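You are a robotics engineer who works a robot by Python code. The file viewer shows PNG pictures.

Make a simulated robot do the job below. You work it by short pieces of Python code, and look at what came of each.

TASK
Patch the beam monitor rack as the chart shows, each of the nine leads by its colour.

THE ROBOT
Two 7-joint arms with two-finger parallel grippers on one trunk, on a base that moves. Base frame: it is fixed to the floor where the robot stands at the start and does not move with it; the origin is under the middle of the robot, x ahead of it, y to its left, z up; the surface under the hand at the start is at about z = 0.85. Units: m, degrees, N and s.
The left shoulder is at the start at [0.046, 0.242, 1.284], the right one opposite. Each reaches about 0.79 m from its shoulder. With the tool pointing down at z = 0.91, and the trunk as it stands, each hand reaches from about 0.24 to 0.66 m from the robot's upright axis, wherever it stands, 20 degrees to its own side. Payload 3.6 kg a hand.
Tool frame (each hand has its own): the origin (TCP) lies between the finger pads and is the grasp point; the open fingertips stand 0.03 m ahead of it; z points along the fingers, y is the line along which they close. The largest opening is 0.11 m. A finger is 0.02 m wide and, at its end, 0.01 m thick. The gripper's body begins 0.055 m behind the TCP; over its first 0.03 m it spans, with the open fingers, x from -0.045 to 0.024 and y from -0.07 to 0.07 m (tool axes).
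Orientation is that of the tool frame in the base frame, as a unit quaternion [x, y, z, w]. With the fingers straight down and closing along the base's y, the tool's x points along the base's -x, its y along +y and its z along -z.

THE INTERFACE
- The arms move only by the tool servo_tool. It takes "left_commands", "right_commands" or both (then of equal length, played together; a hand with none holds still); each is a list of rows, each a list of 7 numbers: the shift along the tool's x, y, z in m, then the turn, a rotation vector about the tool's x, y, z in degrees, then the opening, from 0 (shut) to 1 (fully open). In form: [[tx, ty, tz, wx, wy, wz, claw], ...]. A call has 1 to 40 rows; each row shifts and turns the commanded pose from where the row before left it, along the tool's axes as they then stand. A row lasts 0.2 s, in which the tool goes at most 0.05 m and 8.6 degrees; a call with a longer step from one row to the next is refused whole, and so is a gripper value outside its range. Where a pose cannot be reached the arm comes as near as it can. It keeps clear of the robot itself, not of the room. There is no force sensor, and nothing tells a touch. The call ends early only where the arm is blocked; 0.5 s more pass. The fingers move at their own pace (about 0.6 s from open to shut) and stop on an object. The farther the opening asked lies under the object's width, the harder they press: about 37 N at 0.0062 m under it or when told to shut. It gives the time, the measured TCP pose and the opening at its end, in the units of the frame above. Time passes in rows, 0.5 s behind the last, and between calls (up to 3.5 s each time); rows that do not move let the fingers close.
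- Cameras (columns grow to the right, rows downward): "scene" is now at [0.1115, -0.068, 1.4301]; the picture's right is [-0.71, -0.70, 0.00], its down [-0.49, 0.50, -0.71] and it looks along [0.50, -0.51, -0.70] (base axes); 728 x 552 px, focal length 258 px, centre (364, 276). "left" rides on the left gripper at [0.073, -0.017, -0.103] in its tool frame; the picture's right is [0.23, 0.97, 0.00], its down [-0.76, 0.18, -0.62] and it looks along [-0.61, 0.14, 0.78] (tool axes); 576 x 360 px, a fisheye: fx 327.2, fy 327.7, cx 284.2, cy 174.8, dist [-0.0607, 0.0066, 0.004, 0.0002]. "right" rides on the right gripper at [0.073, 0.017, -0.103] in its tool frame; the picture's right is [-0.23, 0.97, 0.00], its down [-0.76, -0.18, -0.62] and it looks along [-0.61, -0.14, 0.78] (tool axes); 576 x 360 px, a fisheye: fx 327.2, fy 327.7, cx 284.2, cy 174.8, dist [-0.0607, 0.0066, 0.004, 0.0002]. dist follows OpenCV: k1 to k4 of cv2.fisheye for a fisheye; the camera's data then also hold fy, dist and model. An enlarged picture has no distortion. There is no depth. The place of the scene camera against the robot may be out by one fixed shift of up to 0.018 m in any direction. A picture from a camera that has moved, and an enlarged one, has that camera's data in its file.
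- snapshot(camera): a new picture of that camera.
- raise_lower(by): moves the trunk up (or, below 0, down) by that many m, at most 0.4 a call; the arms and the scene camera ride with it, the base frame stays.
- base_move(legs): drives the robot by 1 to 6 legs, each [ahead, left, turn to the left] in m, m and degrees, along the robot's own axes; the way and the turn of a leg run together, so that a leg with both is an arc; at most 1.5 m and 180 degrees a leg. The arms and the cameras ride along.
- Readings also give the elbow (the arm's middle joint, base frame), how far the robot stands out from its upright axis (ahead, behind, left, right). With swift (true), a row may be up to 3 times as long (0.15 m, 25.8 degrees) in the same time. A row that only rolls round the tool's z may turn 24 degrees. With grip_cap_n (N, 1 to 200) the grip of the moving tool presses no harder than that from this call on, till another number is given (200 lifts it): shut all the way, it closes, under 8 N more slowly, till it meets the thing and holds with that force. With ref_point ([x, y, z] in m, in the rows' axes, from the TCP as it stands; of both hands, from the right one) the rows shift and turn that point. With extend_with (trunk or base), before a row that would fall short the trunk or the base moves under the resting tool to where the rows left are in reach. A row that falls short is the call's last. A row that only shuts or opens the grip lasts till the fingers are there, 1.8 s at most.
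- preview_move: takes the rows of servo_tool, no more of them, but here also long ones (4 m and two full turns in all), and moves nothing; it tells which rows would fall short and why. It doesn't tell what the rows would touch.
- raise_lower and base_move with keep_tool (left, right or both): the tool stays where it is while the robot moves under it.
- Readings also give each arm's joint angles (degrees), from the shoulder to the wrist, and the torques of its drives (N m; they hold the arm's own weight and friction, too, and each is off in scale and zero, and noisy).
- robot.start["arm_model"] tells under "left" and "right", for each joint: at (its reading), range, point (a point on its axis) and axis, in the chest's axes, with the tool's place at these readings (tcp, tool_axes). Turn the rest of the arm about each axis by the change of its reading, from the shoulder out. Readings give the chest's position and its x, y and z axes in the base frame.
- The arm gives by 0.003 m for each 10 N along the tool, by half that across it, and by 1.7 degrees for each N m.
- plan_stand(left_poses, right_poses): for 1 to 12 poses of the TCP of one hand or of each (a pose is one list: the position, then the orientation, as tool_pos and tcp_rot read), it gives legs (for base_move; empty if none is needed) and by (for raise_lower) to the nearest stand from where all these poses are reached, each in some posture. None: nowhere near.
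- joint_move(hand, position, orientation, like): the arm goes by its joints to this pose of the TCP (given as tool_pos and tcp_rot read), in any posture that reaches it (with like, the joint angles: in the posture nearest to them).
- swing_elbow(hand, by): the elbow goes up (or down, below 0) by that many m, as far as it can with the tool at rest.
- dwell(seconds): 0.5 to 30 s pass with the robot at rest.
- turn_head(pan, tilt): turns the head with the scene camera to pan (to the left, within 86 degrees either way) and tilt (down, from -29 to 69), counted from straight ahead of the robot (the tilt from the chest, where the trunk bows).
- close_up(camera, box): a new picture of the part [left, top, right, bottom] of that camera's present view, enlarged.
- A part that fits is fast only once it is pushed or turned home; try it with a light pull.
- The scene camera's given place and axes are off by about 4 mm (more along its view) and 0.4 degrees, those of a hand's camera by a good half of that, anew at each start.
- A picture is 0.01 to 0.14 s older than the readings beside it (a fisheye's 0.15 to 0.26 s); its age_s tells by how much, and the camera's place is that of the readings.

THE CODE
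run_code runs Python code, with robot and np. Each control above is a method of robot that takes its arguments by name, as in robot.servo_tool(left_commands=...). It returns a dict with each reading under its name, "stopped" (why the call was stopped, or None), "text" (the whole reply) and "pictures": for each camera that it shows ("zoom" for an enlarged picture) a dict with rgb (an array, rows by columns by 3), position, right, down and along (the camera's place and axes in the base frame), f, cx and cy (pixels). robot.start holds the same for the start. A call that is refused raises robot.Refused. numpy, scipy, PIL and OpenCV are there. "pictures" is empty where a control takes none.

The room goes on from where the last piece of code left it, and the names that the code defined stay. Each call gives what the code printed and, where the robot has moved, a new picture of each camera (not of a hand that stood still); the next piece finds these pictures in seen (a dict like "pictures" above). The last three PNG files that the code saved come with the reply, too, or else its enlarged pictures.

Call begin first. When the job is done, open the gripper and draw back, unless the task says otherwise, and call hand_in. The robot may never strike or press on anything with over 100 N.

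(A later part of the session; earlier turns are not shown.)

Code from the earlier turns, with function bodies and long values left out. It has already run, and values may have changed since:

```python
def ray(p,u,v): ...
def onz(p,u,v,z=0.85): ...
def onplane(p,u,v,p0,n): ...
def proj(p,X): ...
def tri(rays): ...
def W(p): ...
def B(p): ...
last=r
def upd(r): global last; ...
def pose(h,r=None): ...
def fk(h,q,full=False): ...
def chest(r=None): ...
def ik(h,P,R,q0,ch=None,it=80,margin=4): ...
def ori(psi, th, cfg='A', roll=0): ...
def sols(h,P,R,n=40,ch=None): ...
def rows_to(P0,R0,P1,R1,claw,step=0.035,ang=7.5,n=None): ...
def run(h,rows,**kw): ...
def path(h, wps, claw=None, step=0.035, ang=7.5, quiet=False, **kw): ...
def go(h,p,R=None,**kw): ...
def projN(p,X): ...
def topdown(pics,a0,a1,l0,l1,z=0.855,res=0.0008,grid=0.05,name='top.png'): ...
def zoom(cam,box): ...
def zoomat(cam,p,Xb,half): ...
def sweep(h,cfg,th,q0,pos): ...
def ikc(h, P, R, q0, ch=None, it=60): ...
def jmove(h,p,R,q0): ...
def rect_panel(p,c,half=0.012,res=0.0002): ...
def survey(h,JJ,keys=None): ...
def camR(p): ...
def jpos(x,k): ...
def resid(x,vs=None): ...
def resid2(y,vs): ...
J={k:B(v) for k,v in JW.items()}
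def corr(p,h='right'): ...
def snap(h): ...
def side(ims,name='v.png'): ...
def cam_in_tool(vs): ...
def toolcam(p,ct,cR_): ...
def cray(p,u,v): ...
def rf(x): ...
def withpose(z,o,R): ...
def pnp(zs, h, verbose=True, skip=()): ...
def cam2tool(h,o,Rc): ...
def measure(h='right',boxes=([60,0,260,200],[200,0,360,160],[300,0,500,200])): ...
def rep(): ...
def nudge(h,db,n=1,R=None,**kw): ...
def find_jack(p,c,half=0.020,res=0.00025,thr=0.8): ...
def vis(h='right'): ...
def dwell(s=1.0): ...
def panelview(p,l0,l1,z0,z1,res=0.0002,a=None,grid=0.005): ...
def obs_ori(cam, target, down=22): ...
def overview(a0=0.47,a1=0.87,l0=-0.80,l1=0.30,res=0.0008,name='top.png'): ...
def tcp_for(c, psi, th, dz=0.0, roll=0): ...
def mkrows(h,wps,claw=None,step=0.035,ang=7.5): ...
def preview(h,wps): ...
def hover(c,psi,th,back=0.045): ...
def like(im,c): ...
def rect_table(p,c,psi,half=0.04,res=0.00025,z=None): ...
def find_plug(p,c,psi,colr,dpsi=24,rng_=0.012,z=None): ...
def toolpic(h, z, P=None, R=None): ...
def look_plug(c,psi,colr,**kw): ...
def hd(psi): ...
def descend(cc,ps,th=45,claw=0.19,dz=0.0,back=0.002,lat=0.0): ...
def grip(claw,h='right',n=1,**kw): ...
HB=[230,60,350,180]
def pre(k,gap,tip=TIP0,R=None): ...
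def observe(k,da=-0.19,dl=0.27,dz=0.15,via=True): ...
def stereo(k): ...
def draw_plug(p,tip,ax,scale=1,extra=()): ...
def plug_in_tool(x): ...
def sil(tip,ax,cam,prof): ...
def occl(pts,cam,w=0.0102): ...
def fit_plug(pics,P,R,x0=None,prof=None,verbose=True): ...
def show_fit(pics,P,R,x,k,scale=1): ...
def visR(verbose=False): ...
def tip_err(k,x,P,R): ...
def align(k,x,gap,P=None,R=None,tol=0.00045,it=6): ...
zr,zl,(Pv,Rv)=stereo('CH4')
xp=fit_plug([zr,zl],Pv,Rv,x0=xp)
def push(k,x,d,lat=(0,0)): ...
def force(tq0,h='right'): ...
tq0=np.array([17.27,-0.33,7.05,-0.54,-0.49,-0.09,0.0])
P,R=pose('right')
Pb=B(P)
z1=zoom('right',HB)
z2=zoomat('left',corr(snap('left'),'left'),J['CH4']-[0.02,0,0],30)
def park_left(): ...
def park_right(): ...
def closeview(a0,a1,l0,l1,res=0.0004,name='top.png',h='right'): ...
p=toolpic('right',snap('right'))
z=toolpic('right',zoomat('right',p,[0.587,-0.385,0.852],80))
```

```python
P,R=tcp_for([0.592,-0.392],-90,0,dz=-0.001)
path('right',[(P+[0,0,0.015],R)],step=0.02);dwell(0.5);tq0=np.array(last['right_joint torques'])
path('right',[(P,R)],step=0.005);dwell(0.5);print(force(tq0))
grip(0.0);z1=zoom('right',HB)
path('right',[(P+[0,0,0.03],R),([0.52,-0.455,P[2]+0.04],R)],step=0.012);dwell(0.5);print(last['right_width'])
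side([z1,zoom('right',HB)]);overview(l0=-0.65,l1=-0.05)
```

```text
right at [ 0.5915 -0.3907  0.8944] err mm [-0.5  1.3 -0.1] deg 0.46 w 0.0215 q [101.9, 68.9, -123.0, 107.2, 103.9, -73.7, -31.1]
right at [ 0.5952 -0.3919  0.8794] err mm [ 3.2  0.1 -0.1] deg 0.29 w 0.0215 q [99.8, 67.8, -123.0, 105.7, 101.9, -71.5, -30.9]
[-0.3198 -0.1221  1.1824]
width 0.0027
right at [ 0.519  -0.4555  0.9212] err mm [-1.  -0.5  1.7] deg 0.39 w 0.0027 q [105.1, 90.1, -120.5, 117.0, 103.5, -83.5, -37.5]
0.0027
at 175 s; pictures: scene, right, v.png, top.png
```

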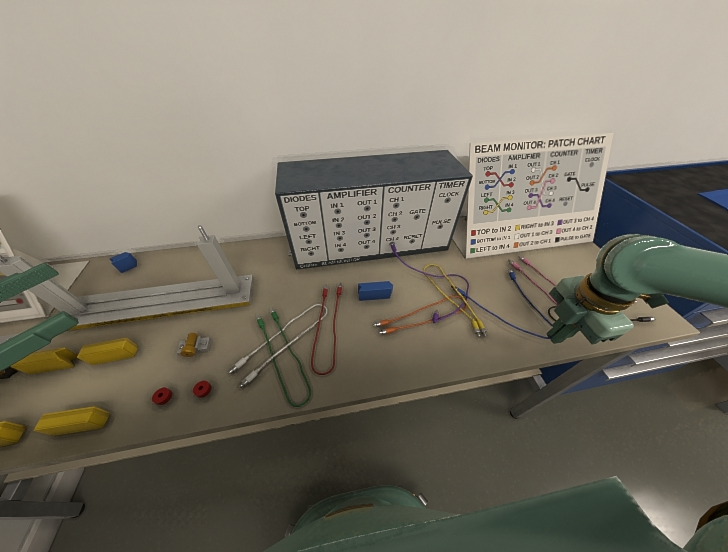

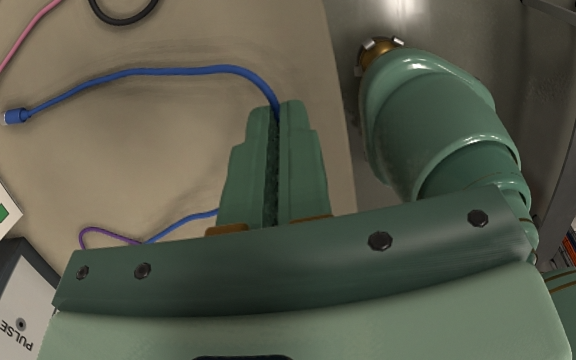

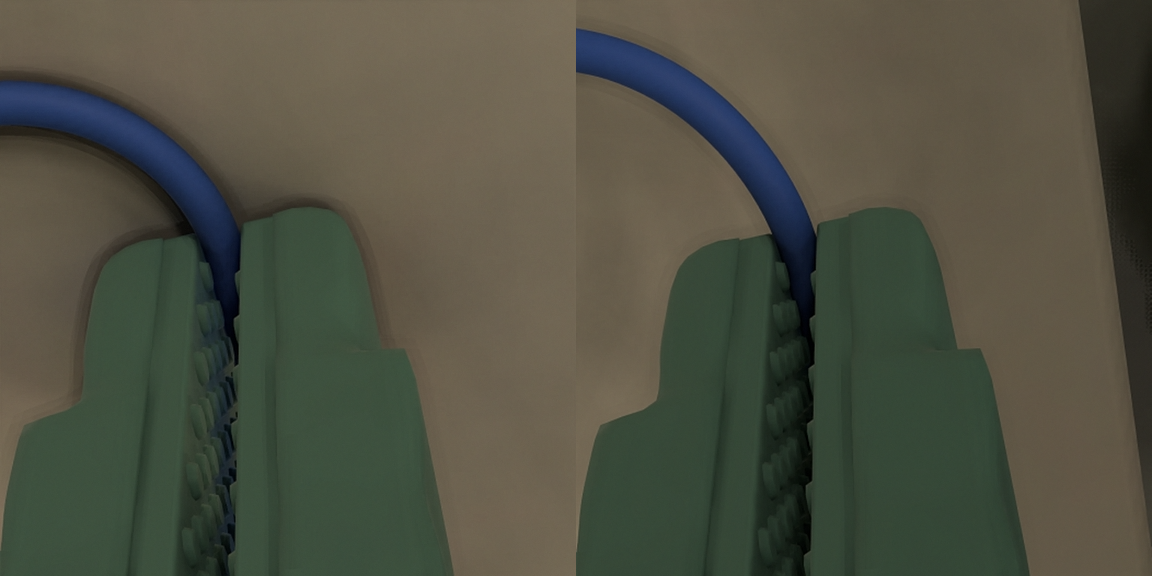

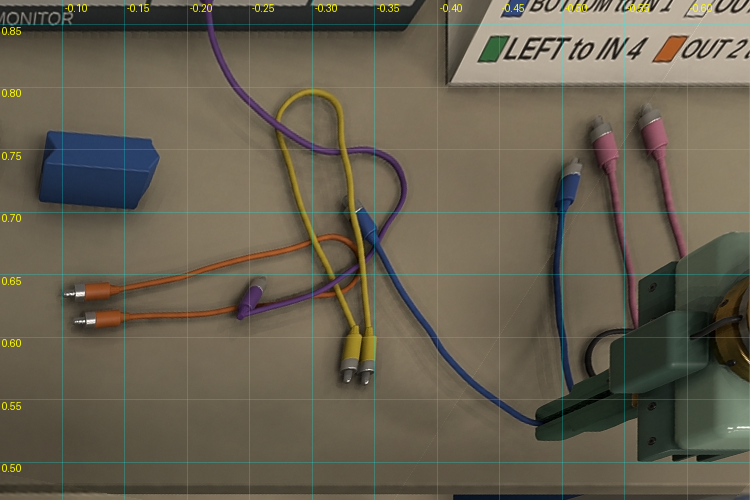

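```python
R=ori(-90,0)
path('right',[([0.52,-0.47,0.98],R),([0.55,-0.47,1.06],ori(-100,0))],step=0.012);dwell(0.8);print(last['right_width'])
s=corr(snap('scene'),'scene');side([zoomat('scene',s,[0.63,-0.42,0.9],100)])
```

```text
right at [ 0.5481 -0.4716  1.0607] err mm [-1.9 -1.6  0.7] deg 0.51 w 0.0027 q [113.2, 89.0, -101.5, 112.3, 131.4, -116.1, -18.4]
0.0027
at 180 s; pictures: scene, right, v.png
```

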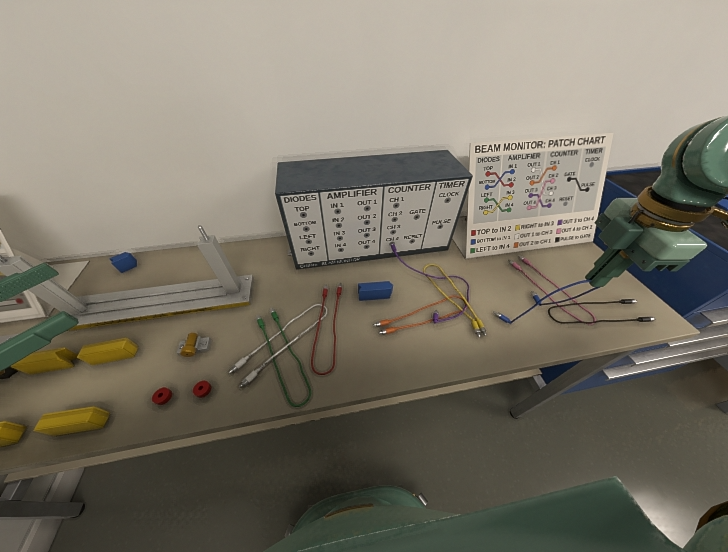

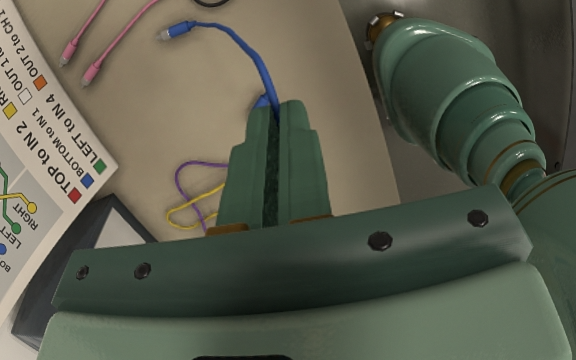

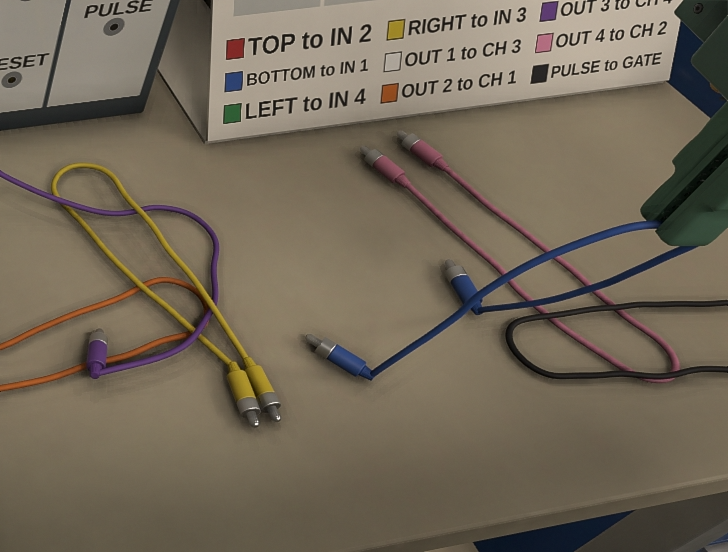

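```python
R=ori(-90,0)
path('right',[([0.55,-0.455,1.10],R),([0.70,-0.455,1.10],R)],step=0.015);dwell(1.0)
path('right',[([0.69,-0.455,1.05],R),([0.60,-0.455,1.02],R),([0.55,-0.455,0.96],R),([0.53,-0.455,0.885],R)],step=0.012);dwell(0.5)
grip(0.2)
path('right',[([0.53,-0.455,0.95],R),([0.62,-0.55,1.14],ori(0,45))]);dwell(0.5)
overview(l0=-0.8,l1=-0.05)
```

```text
right at [ 0.7    -0.4529  1.0998] err mm [ 0.   2.1 -0.2] deg 0.16 w 0.0026 q [109.7, 59.9, -99.0, 76.5, 133.9, -115.0, -36.4]
right at [ 0.5313 -0.4556  0.8818] err mm [ 1.3 -0.6 -3.2] deg 0.16 w 0.0023 q [81.8, 84.7, -104.1, 111.0, 98.4, -75.1, -40.3]
width 0.022
right at [ 0.6192 -0.5493  1.1427] err mm [-0.8  0.7  2.7] deg 0.10 w 0.022 q [102.4, 102.7, -83.2, 110.1, 105.3, -66.8, -153.5]
at 197 s; pictures: scene, right, top.png
```

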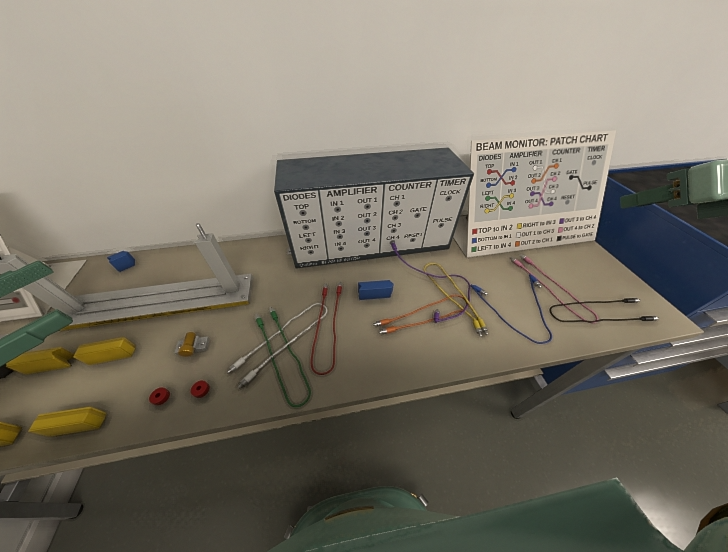

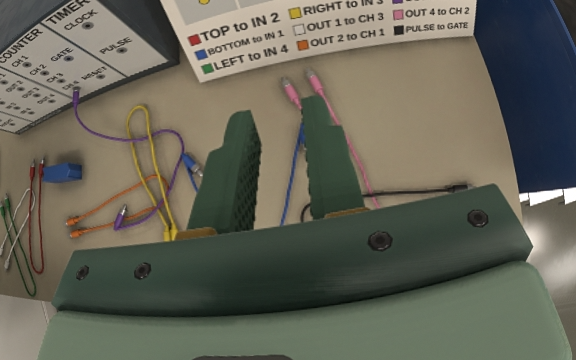

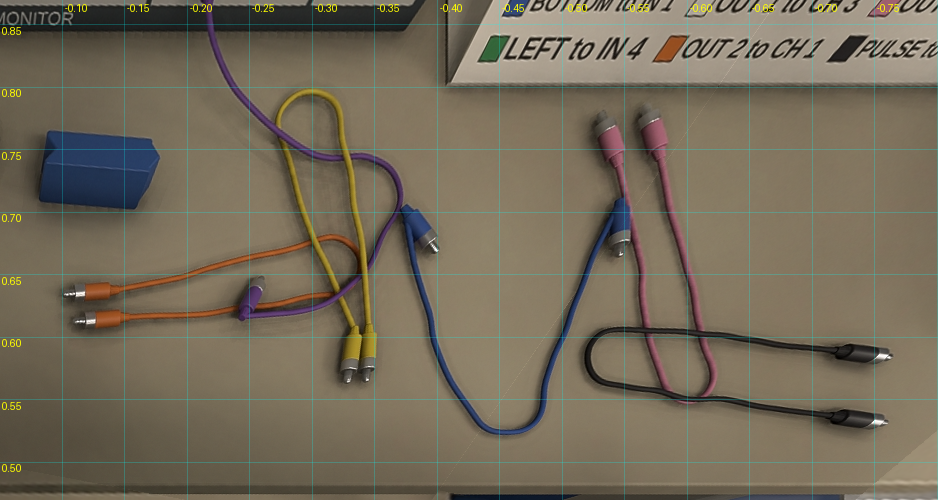

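```python
wps=[([0.62,-0.42,1.08],ori(-60,15)),([0.66,-0.35,1.02],ori(-130,0)),([0.70,-0.33,0.98],ori(-180,0)),([0.765,-0.323,0.925],ori(-180,0))]
preview('right',wps)
r=path('right',wps,claw=0.17);dwell(0.6)
p=toolpic('right',snap('right'));z=toolpic('right',zoomat('right',p,[0.75,-0.323,0.855],80))
topdown([p,z],0.68,0.82,-0.39,-0.25,z=0.855,res=0.0003,grid=0.01)
```

```text
13 every row is in reach
right at [ 0.7647 -0.323   0.9251] err mm [-0.3 -0.   0.1] deg 0.47 w 0.0188 q [92.3, 38.5, -102.1, 65.5, 119.4, -89.7, 52.8]
at 204 s; pictures: scene, right, top.png
```

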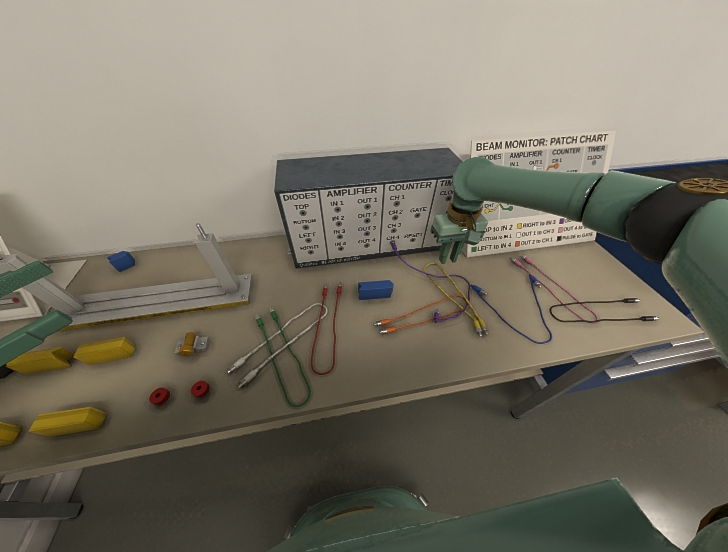

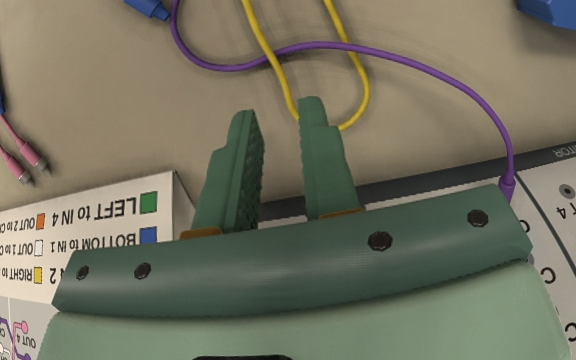

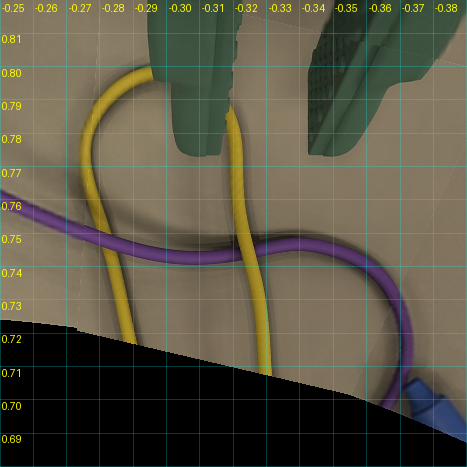

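```python
P,R=tcp_for([0.772,-0.321],-180,0,dz=-0.001)
path('right',[(P+[0,0,0.015],R)],step=0.02,quiet=True);path('right',[(P,R)],step=0.005);dwell(0.5)
grip(0.0)
path('right',[(P+[0,0,0.03],R),([0.75,-0.37,0.95],R),([0.72,-0.42,1.00],R)],step=0.012);dwell(0.6);print(last['right_width'])
s=corr(snap('scene'),'scene');z1=zoomat('scene',s,[0.68,-0.32,0.88],90)
path('right',[([0.68,-0.42,1.10],R)],step=0.012);dwell(0.8);print(last['right_width'])
s=corr(snap('scene'),'scene');side([z1,zoomat('scene',s,[0.68,-0.32,0.88],90)])
```

```text
right at [ 0.7729 -0.3206  0.8812] err mm [0.9 0.4 1.7] deg 0.27 w 0.0188 q [86.9, 34.3, -102.3, 57.7, 116.4, -83.8, 47.4]
width 0.0026
right at [ 0.7183 -0.421   0.999 ] err mm [-1.7 -1.  -1. ] deg 0.28 w 0.0026 q [99.5, 56.0, -100.1, 76.7, 123.9, -99.4, 50.1]
0.0026
right at [ 0.6798 -0.4199  1.1016] err mm [-0.2  0.1  1.6] deg 0.17 w 0.0026 q [115.4, 62.0, -102.8, 86.9, 136.7, -115.2, 61.7]
0.0026
at 219 s; pictures: scene, right, v.png
```

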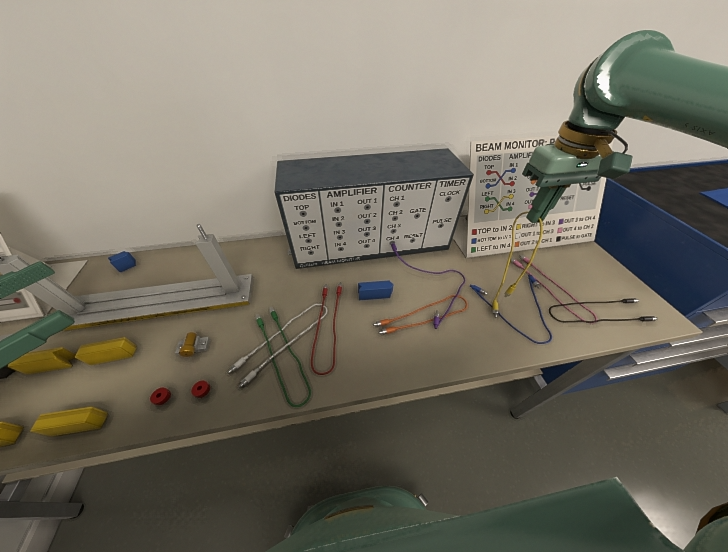

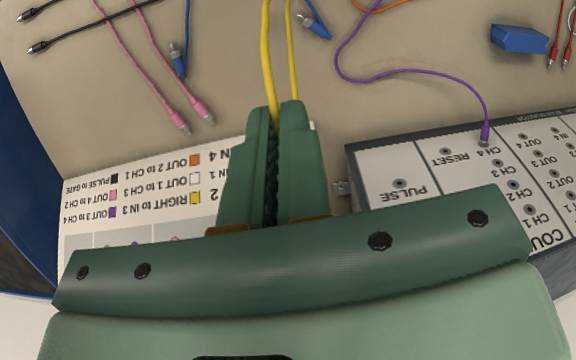

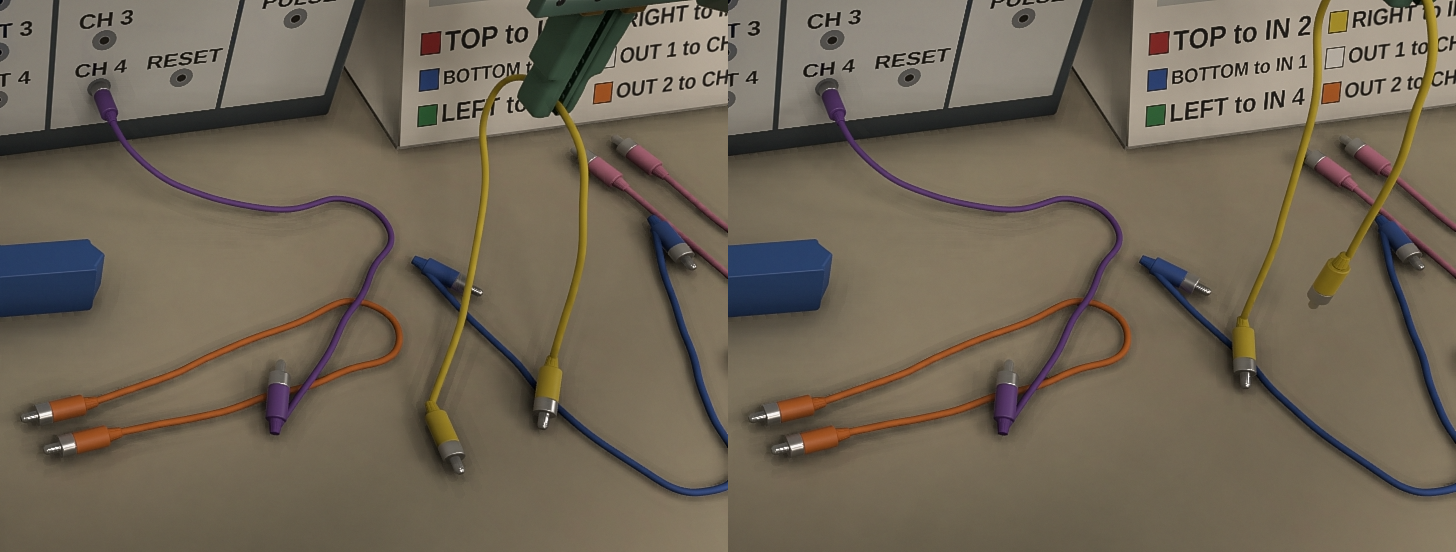

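```python
R=ori(-180,0)
path('right',[([0.66,-0.41,1.17],R),([0.585,-0.345,1.17],R)],step=0.012);dwell(1.5)
path('right',[([0.58,-0.33,1.13],R),([0.575,-0.27,1.08],R),([0.57,-0.20,1.04],R),([0.565,-0.13,1.0],R)],step=0.01);dwell(0.8);print(last['right_width'])
s=corr(snap('scene'),'scene');side([zoomat('scene',s,[0.6,-0.2,0.88],110)])
```

```text
right at [ 0.5872 -0.3452  1.169 ] err mm [ 2.2 -0.2 -1. ] deg 0.12 w 0.0026 q [132.6, 67.0, -106.4, 112.0, 152.8, -124.9, 87.9]
right at [ 0.5625 -0.1305  1.0021] err mm [-2.5 -0.5  2.1] deg 0.07 w 0.0026 q [107.4, 35.5, -107.2, 122.7, 118.4, -90.8, 112.0]
0.0026
at 237 s; pictures: scene, right, v.png
```

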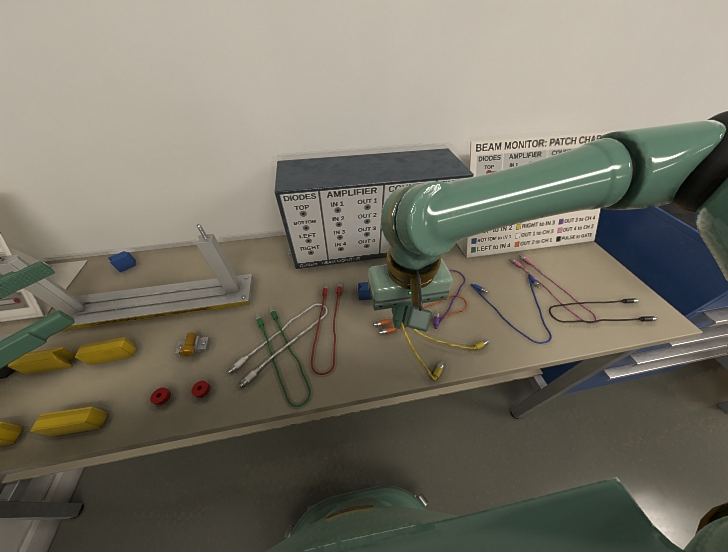

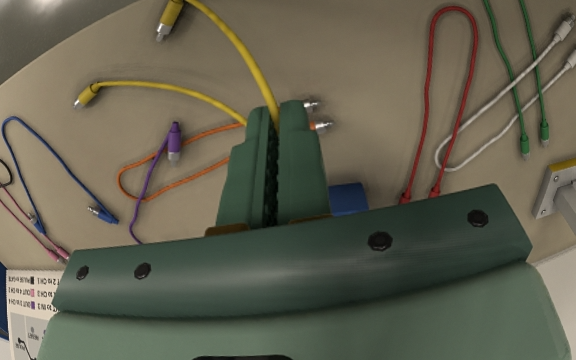

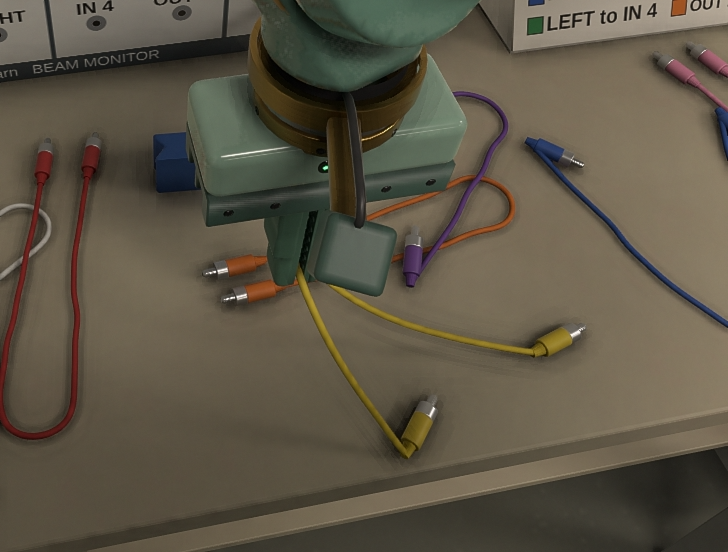

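```python
R=ori(-140,0)
path('right',[([0.63,-0.09,0.99],R),([0.655,-0.055,0.95],R)],step=0.01);dwell(0.8)
s=corr(snap('scene'),'scene');side([zoomat('scene',s,[0.6,-0.15,0.88],110)])
```

```text
right at [ 0.6549 -0.0546  0.9484] err mm [-0.1  0.4 -1.6] deg 0.37 w 0.0026 q [93.4, 18.0, -100.1, 91.8, 114.9, -94.7, 62.2]
at 241 s; pictures: scene, right, v.png
```

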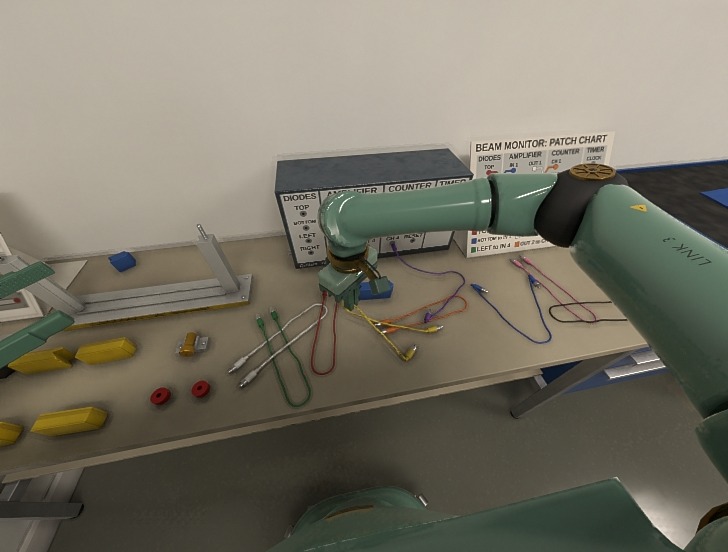

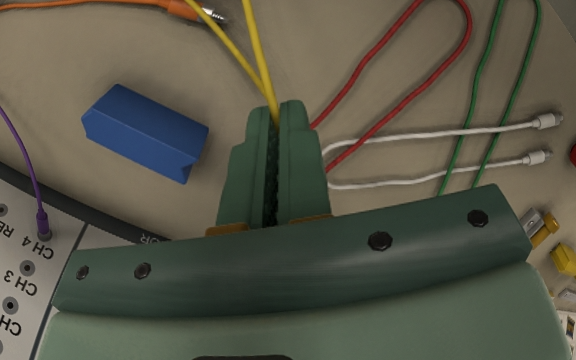

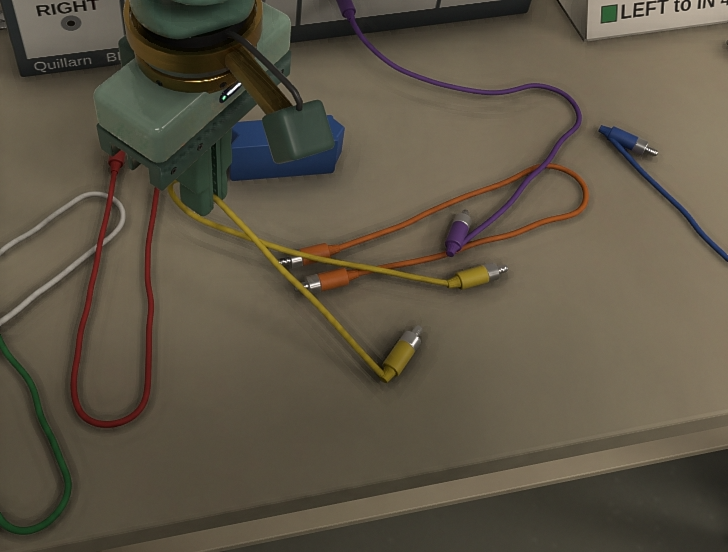

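```python
path('right',[([0.645,-0.04,0.90],R),([0.645,-0.04,0.888],R)],step=0.01);grip(0.2)
path('right',[([0.645,-0.04,1.0],R),([0.64,-0.25,1.08],ori(-70,25)),([0.62,-0.55,1.14],ori(0,45))]);dwell(0.5)
overview(l0=-0.65,l1=0.25)
```

```text
right at [ 0.6446 -0.04    0.889 ] err mm [-0.4  0.   1. ] deg 0.37 w 0.0026 q [86.5, 14.8, -102.1, 88.3, 106.8, -89.9, 61.5]
width 0.0217
right at [ 0.6183 -0.5515  1.1343] err mm [-1.7 -1.5 -5.7] deg 0.62 w 0.0217 q [89.2, 103.4, -74.2, 109.6, 105.8, -61.3, -155.5]
at 251 s; pictures: scene, right, top.png
```

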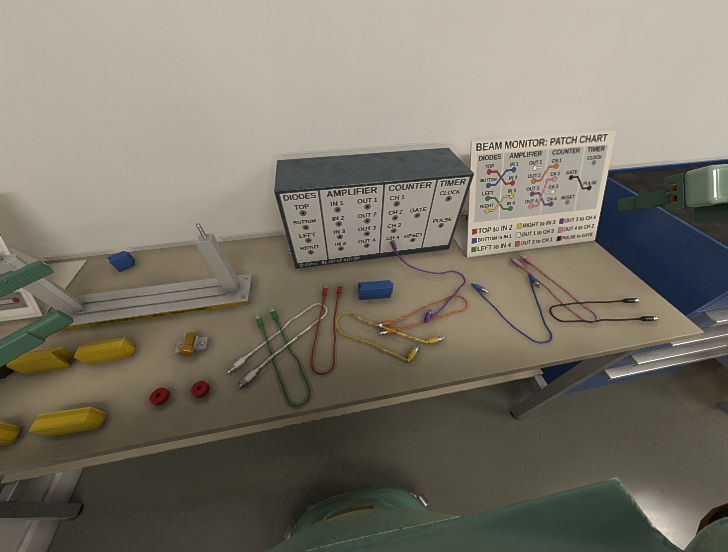

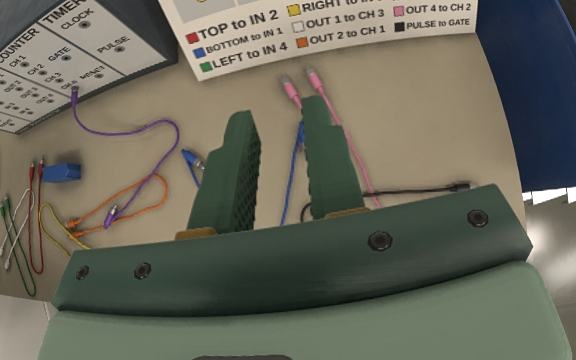

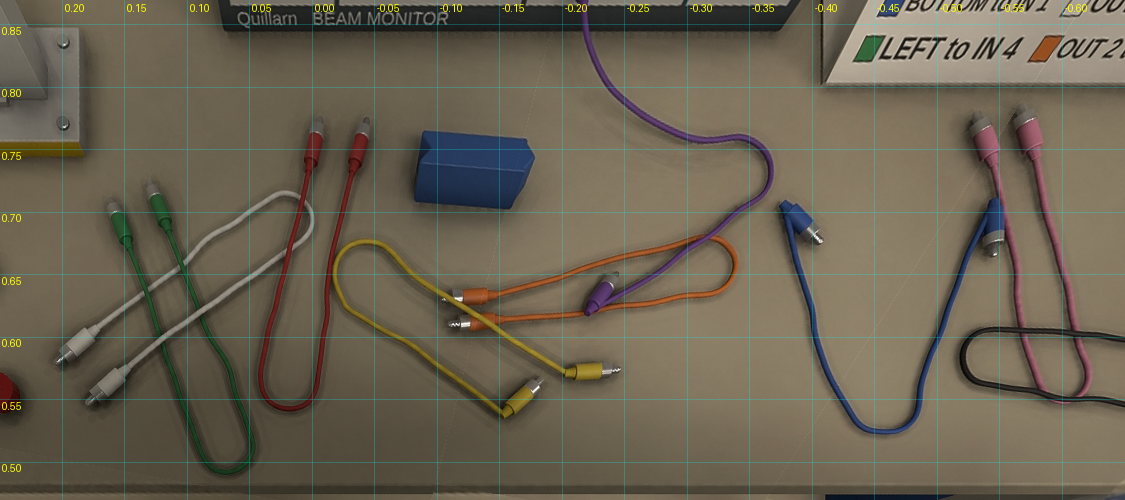

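```python
def reach(h,wps):
    rows=mkrows(h,wps,step=0.05,ang=20)
    t=robot.preview_move(**{h+'_commands':rows})['text']
    if 'every row is in reach' not in t: raise RuntimeError('preview: '+t)
def safe(h,wps,**kw):
    reach(h,wps);r=path(h,wps,**kw)
    if r['stopped']: raise RuntimeError('stopped')
    e=np.linalg.norm(B(pose(h)[0])-wps[-1][0])
    if e>0.012: raise RuntimeError('short %.3f'%e)
    return r
def approach(colr,c,psi,via=(),th=45,claw=0.19):
    Ph,Rh=hover(c,psi,th)
    safe('right',list(via)+[(Ph+[0,0,0.06],Rh),(Ph,Rh)],claw=claw)
    return look_plug(c,psi,colr)
def grasp(colr,cc,ps,th=45,claw=0.19,lat=0.0,lift=0.03,back=0.0015,dz=-0.002):
    descend(cc,ps,th=th,claw=claw,dz=dz,lat=lat,back=back);dwell(0.5);z0=zoom('right',HB)
    r=grip(0.0)
    if not 0.0088<r['right_width']<0.0118: side([z0,zoom('right',HB)]);raise RuntimeError('grip width')
    nudge('right',[0,0,lift],n=4);dwell(0.6);return z0,zoom('right',HB)
cc,ps,sc,I=approach('yellow',[0.549,-0.165],-50,via=[([0.62,-0.3,1.05],ori(-20,45))])
assert sc>0.7
z0,z1=grasp('yellow',cc,ps);side([I,z0,z1])
```

```text
right at [ 0.5196 -0.132   0.9133] err mm [ 0.2 -2.3  2.8] deg 0.22 w 0.0217 q [95.2, 3.6, -126.1, 123.5, 114.2, -135.4, 46.8]
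yellow centre [ 0.552  -0.1651] heading -47.0 score 0.76
right at [ 0.5391 -0.1528  0.8789] err mm [-2.2  0.8  2.3] deg 0.20 w 0.0218 q [87.9, 11.5, -126.5, 120.8, 101.2, -136.6, 38.3]
width 0.0107
at 263 s; pictures: scene, right, v.png
```

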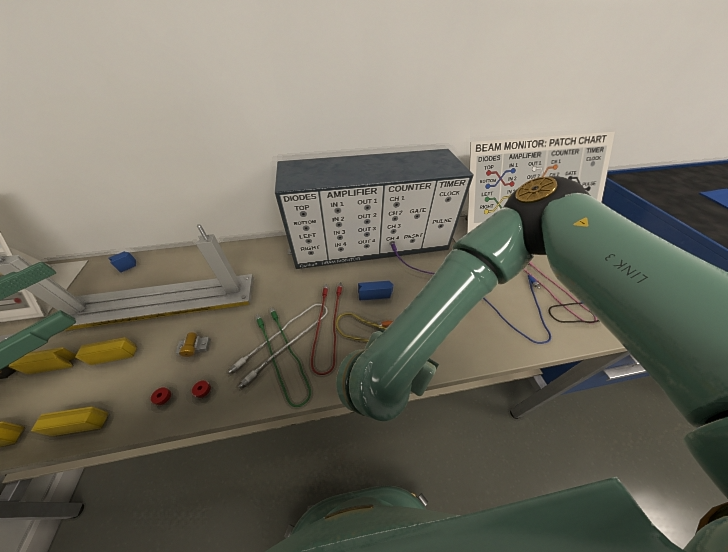

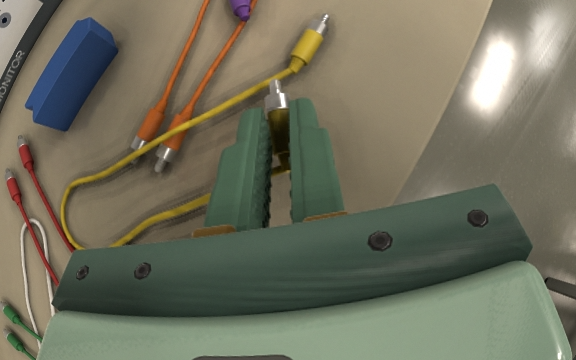

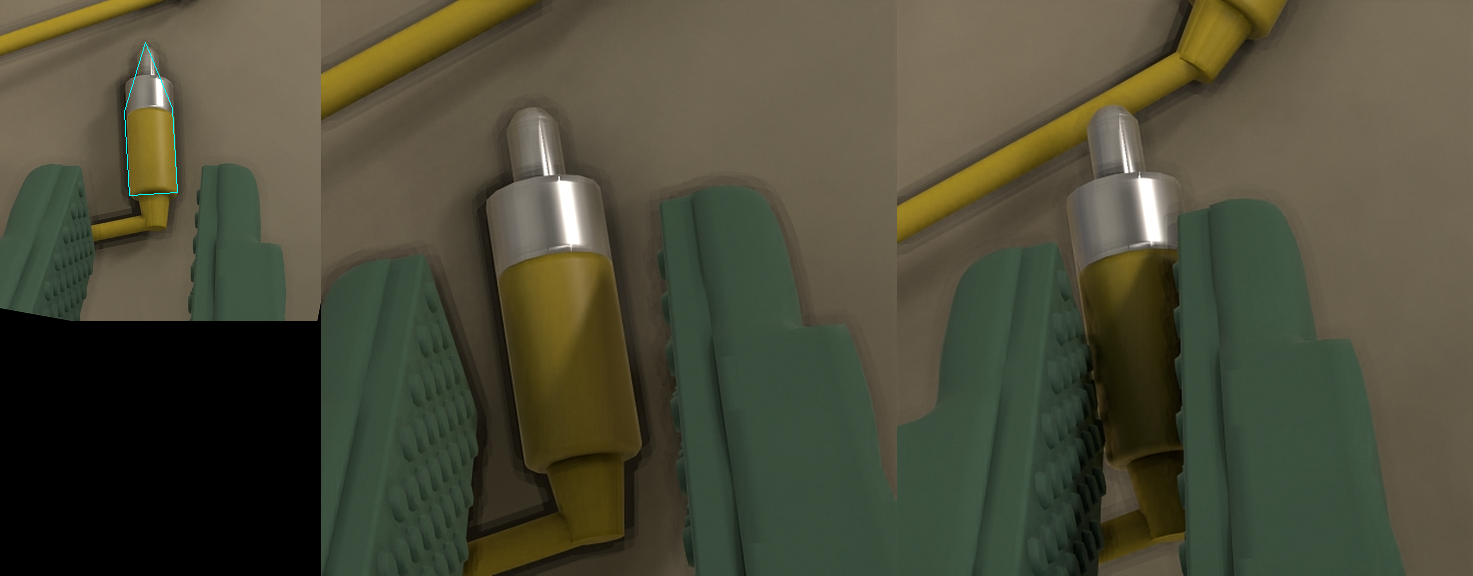

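```python
def observe(k,dist=None,u=(-0.47,0.77,0.43)):
    dist=dist or (0.48 if J[k][1]>-0.08 else 0.38)
    u=np.array(u)/np.linalg.norm(u);Pl,Rl=obs_ori(J[k]-[0.015,0,0]+u*dist,J[k])
    return safe('left',[(Pl,Rl)],quiet=True)
def stereo(k,gap=0.02):
    zs=[corr(zoom('right',b)) for b in ([60,0,260,200],[190,0,370,180],[300,0,500,200])]
    o,Rc,ks=pnp(zs,'right');zr=withpose(zoom('right',HB),o,Rc)
    pl=corr(snap('left'),'left');zw=corr(zoomat('left',pl,J[k],75),'left');zl=corr(zoomat('left',pl,J[k]-[gap,0,0],24),'left')
    o2,Rc2,ks2=pnp([zw,zl],'left');zl=withpose(zl,o2,Rc2)
    return zr,zl,cam2tool('right',o,Rc)
def present(k,via,**kw):
    global zr,zl,Pv,Rv,xp
    safe('right',list(via)+[(pre(k,0.05)[0]+[0,0,0.01],ori(0,45)),pre(k,0.022)],step=0.015,ang=5)
    observe(k,**kw);dwell(0.9)
    zr,zl,(Pv,Rv)=stereo(k);xp=fit_plug([zr,zl],Pv,Rv,x0=[0,0,-0.0005,0,0]);print(tip_err(k,xp,Pv,Rv))
    return show_fit([zr,zl],Pv,Rv,xp,k)
side(present('RIGHT',[([0.62,-0.09,0.95],ori(-25,45)),([0.70,-0.02,0.96],ori(0,45))]))
```

```text
right at [0.785  0.0228 0.9262] err mm [ 0.8 -0.3  0.1] deg 0.26 w 0.0107 q [83.7, 2.7, -102.1, 74.9, 56.0, -80.6, -66.6]
right pnp ['RIGHT', 'IN4'] rms mm 0.003 shift [-2.6  0.   0.9] [-0.09  0.04 -0.  ]
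left pnp ['BOTTOM', 'LEFT', 'RIGHT', 'IN2', 'IN3', 'IN4', 'OUT2', 'OUT3', 'CH3'] rms mm 0.018 shift [-1.   3.  -0.6] [-0.19 -0.12 -0.16]
plug in hand: along 0.45 lat -0.07 up -2.08 mm, pitch 1.0 yaw 0.1 deg [0.65 0.59]
(array([-0.0222,  0.0009, -0.0003]), array([ 0.9998, -0.0057,  0.0176]))
at 270 s; pictures: scene, right, left, v.png
```

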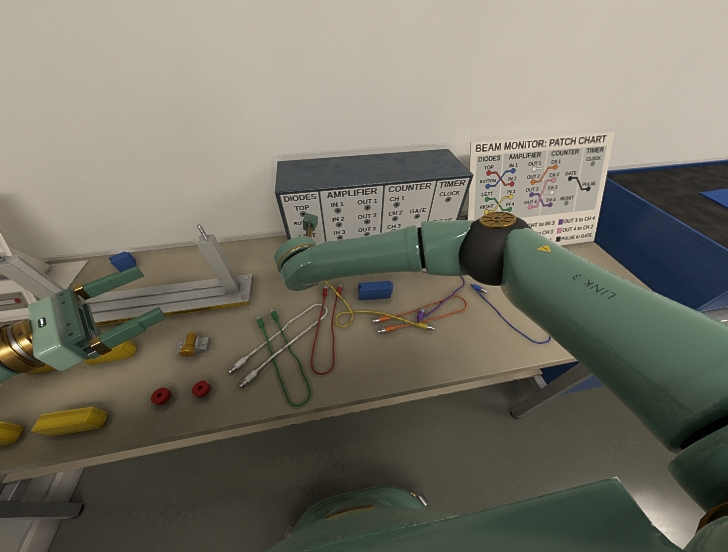

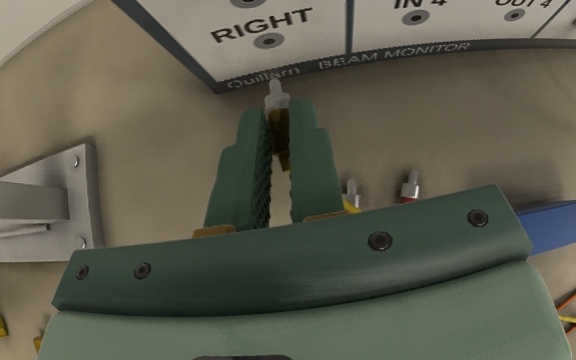

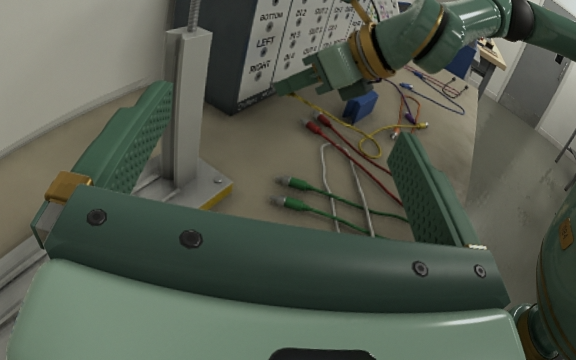

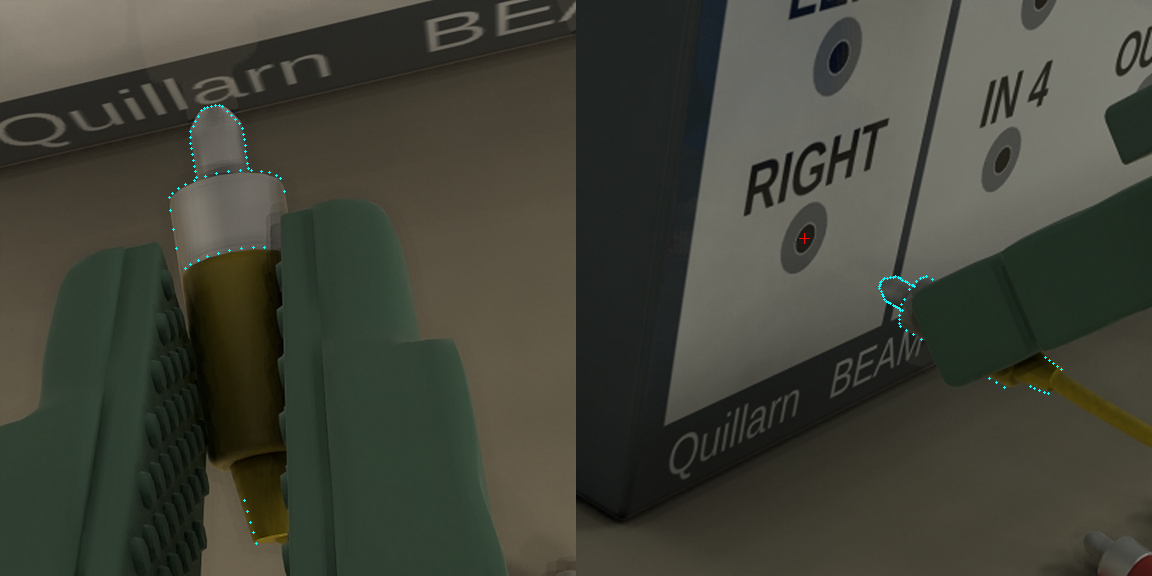

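```python
BOXES=([0,0,200,200],[110,0,290,180],[190,0,370,180],[290,0,470,180],[390,0,576,186])
def visR(verbose=False,pics=False):
    zs=[corr(zoom('right',b)) for b in BOXES]
    o,Rc,ks=pnp(zs,'right',verbose=verbose)
    if len(ks)<3: print('few jacks',ks)
    if len(ks)<2: raise RuntimeError('no panel fix')
    return (o,Rc) if pics else cam2tool('right',o,Rc)
def stereo(k,gap=0.02):
    o,Rc=visR(True,True);zr=withpose(zoom('right',HB),o,Rc)
    pl=corr(snap('left'),'left');zw=corr(zoomat('left',pl,J[k],75),'left');zl=corr(zoomat('left',pl,J[k]-[gap,0,0],24),'left')
    o2,Rc2,ks2=pnp([zw,zl],'left');zl=withpose(zl,o2,Rc2)
    return zr,zl,cam2tool('right',o,Rc)
def push(k,x,d,tq0,lat=(0,0)):
    n=max(1,int(np.ceil(abs(d)/0.002)))
    r=nudge('right',[d,lat[0],lat[1]],n=n,R=Rv);dwell(0.8);P,R=visR();e,ax=tip_err(k,x,P,R);F=force(tq0)
    print('  push %.1f -> tip'%(d*1e3),(e*1e3).round(1),'F',F.round(1));return e,F
DONE={'CH4':'purple'}
def insert(k,colr):
    global Pv,Rv
    Pv,Rv=align(k,xp,0.008,Pv,Rv,tol=0.0012,it=4);Pv,Rv=align(k,xp,0.003,Pv,Rv,tol=0.0006)
    e,_=tip_err(k,xp,Pv,Rv)
    if np.hypot(e[1],e[2])>0.001: raise RuntimeError('not aligned')
    za=zoom('right',HB);tq0=np.array(last['right_joint torques'])
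    e,F=push(k,xp,0.002-e[0],tq0)
    for i in range(7):
        if e[0]<0.0018 and F[0]>7: raise RuntimeError('pin stalls at the mouth')
        if F[0]>24 or (e[0]>0.0088 and F[0]>8): break
        e,F=push(k,xp,0.004 if e[0]<0.0035 and F[0]<5 else 0.003,tq0)
    e0=e;e,F=push(k,xp,0.0025,tq0)
    if e[0]-e0[0]>0.0003: e0=e;e,F=push(k,xp,0.0025,tq0)
    if e[0]<0.0086 or e[0]-e0[0]>0.0003: raise RuntimeError('not home')
    zb=zoom('right',HB);home=e[0]
    e,F=push(k,xp,-min(0.011,F[0]/2000),tq0)
    for i in range(3):
        if F[0]<-2.5: break
        e,F=push(k,xp,-np.clip((F[0]+3.5)/2200,0.001,0.003),tq0)
    if e[0]<home-0.0005: raise RuntimeError('came loose on the pull')
    nudge('right',[-F[0]/2200,0,0],R=Rv);grip(0.19)
    P,R=pose('right');Pb=B(P)
    path('right',[(Pb+[-0.008,0,0.012],R),(Pb+[-0.035,0,0.045],R)],step=0.008,quiet=True);dwell(0.6)
    DONE[k]=colr
    return [za,zb,zoomat('left',corr(snap('left'),'left'),J[k]-[0.02,0,0],26)]
zr,zl,(Pv,Rv)=stereo('RIGHT');xp=fit_plug([zr,zl],Pv,Rv,x0=xp)
ims=insert('RIGHT','yellow');side(ims)
```

```text
right pnp ['LEFT', 'RIGHT', 'IN3', 'IN4', 'OUT4'] rms mm 0.011 shift [-2.8  0.2  0.7] [0.03 0.07 0.02]
left pnp ['BOTTOM', 'LEFT', 'RIGHT', 'IN2', 'IN3', 'IN4', 'OUT2', 'OUT3', 'CH3'] rms mm 0.018 shift [-1.1  3.  -0.6] [-0.19 -0.12 -0.16]
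plug in hand: along 0.38 lat -0.09 up -1.98 mm, pitch 1.1 yaw 0.2 deg [0.66 0.58]
  tip mm [-22.21   0.88  -0.25] axis l,z deg [-0.4  1.2]
  tip mm [-8.11 -0.54 -0.94] axis l,z deg [0.1 0. ]
  tip mm [-8.11 -0.54 -0.94] axis l,z deg [0.1 0. ]
  tip mm [-3.39  0.26 -0.16] axis l,z deg [ 0.1 -0. ]
  push 5.4 -> tip [ 1.6 -0.  -0. ] F [2.  0.2 1.7]
  push 4.0 -> tip [ 4.2 -0.  -0.1] F [ 6.2  1.2 -0.5]
  push 3.0 -> tip [ 5.  -0.1 -0.1] F [ 9.3  0.9 -0.4]
  push 3.0 -> tip [ 8.7 -0.1 -0.1] F [ 8.3  0.3 -0.3]
  push 3.0 -> tip [ 9.5 -0.1 -0.2] F [12.3  1.3 -0.8]
  push 2.5 -> tip [ 9.6 -0.1 -0.3] F [19.4  3.7 -0.6]
  push -9.7 -> tip [ 9.6 -0.1 -0.2] F [-1.5  0.4 -2.1]
  push -1.0 -> tip [ 9.5 -0.1 -0.2] F [-4.3 -0.8 -0.9]
width 0.0205
at 295 s; pictures: scene, right, v.png
```

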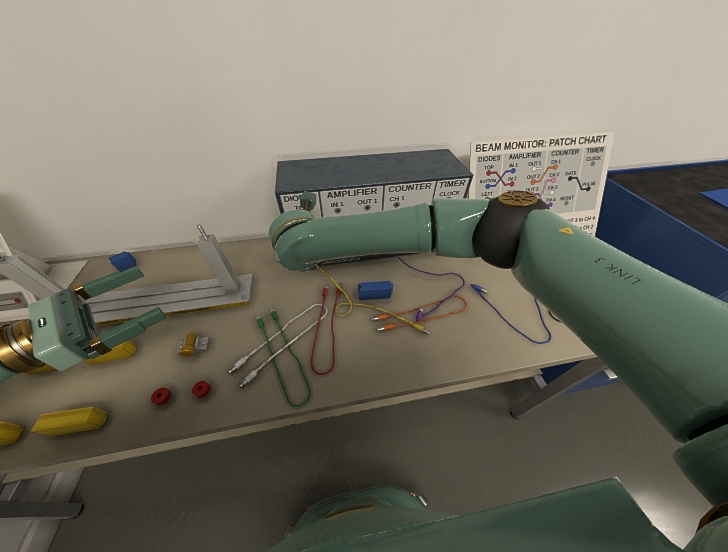

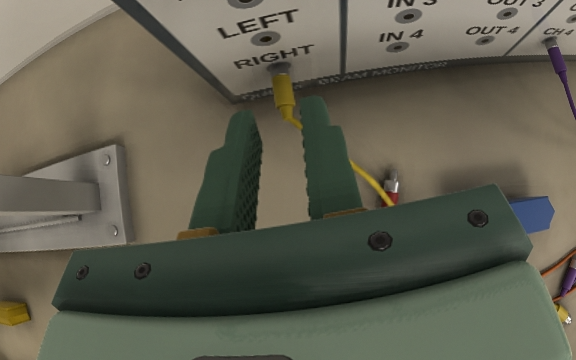

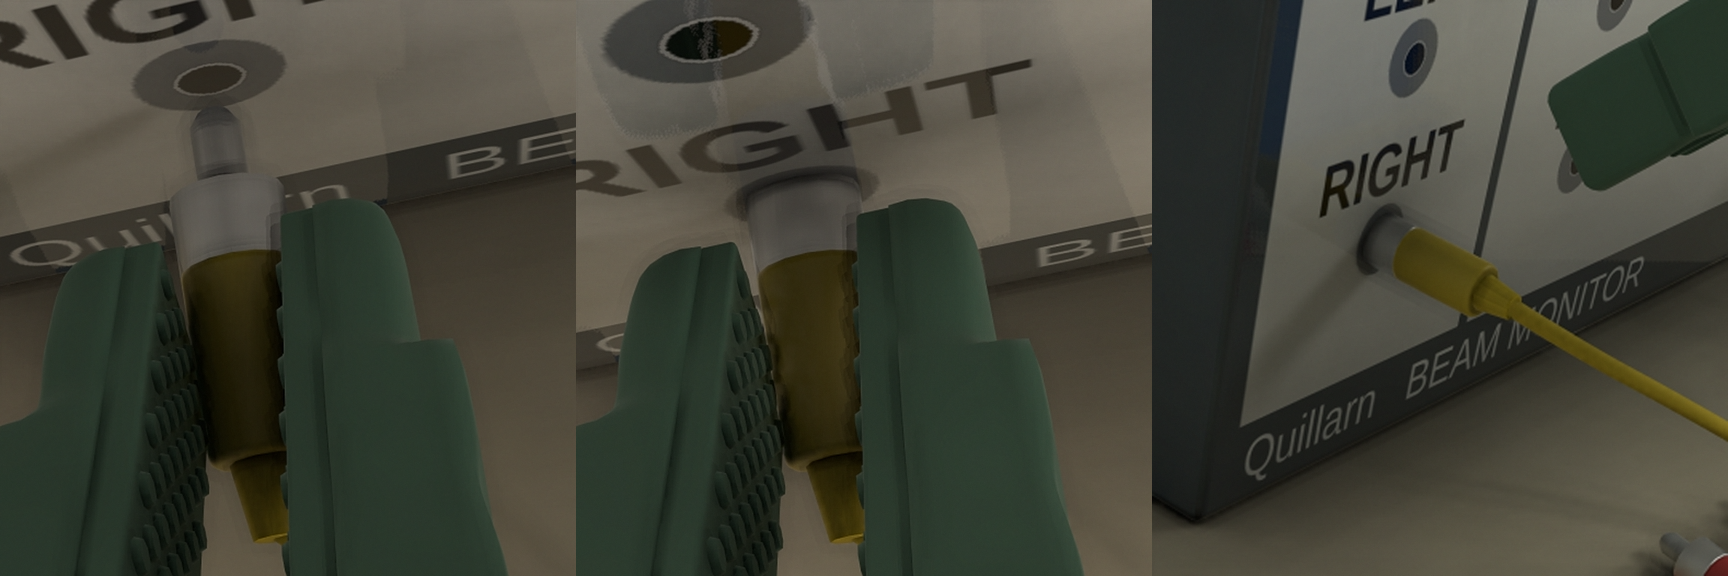

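```python
def park_left():
    Pl,Rl=obs_ori([0.53,0.50,1.17],[0.85,0.05,1.0]);return path('left',[(Pl,Rl)],quiet=True)
park_left()
cc,ps,sc,I=approach('green',[0.703,0.123],22,via=[([0.72,0.05,1.0],ori(10,45))])
assert sc>0.65
z0,z1=grasp('green',cc,ps,lift=0.012);side([I,z0,z1])
```

```text
right at [0.6601 0.1031 0.9096] err mm [-0.1 -2.6 -0.9] deg 0.29 w 0.0205 q [81.4, 0.5, -106.7, 93.9, 49.1, -82.1, -65.9]
green centre [0.7031 0.1209] heading 21.0 score 0.68
right at [0.6877 0.1163 0.8777] err mm [-0.6  1.   1.1] deg 0.47 w 0.0205 q [78.3, -3.0, -108.0, 82.4, 44.9, -73.9, -69.7]
width 0.0106
at 305 s; pictures: scene, right, left, v.png
```

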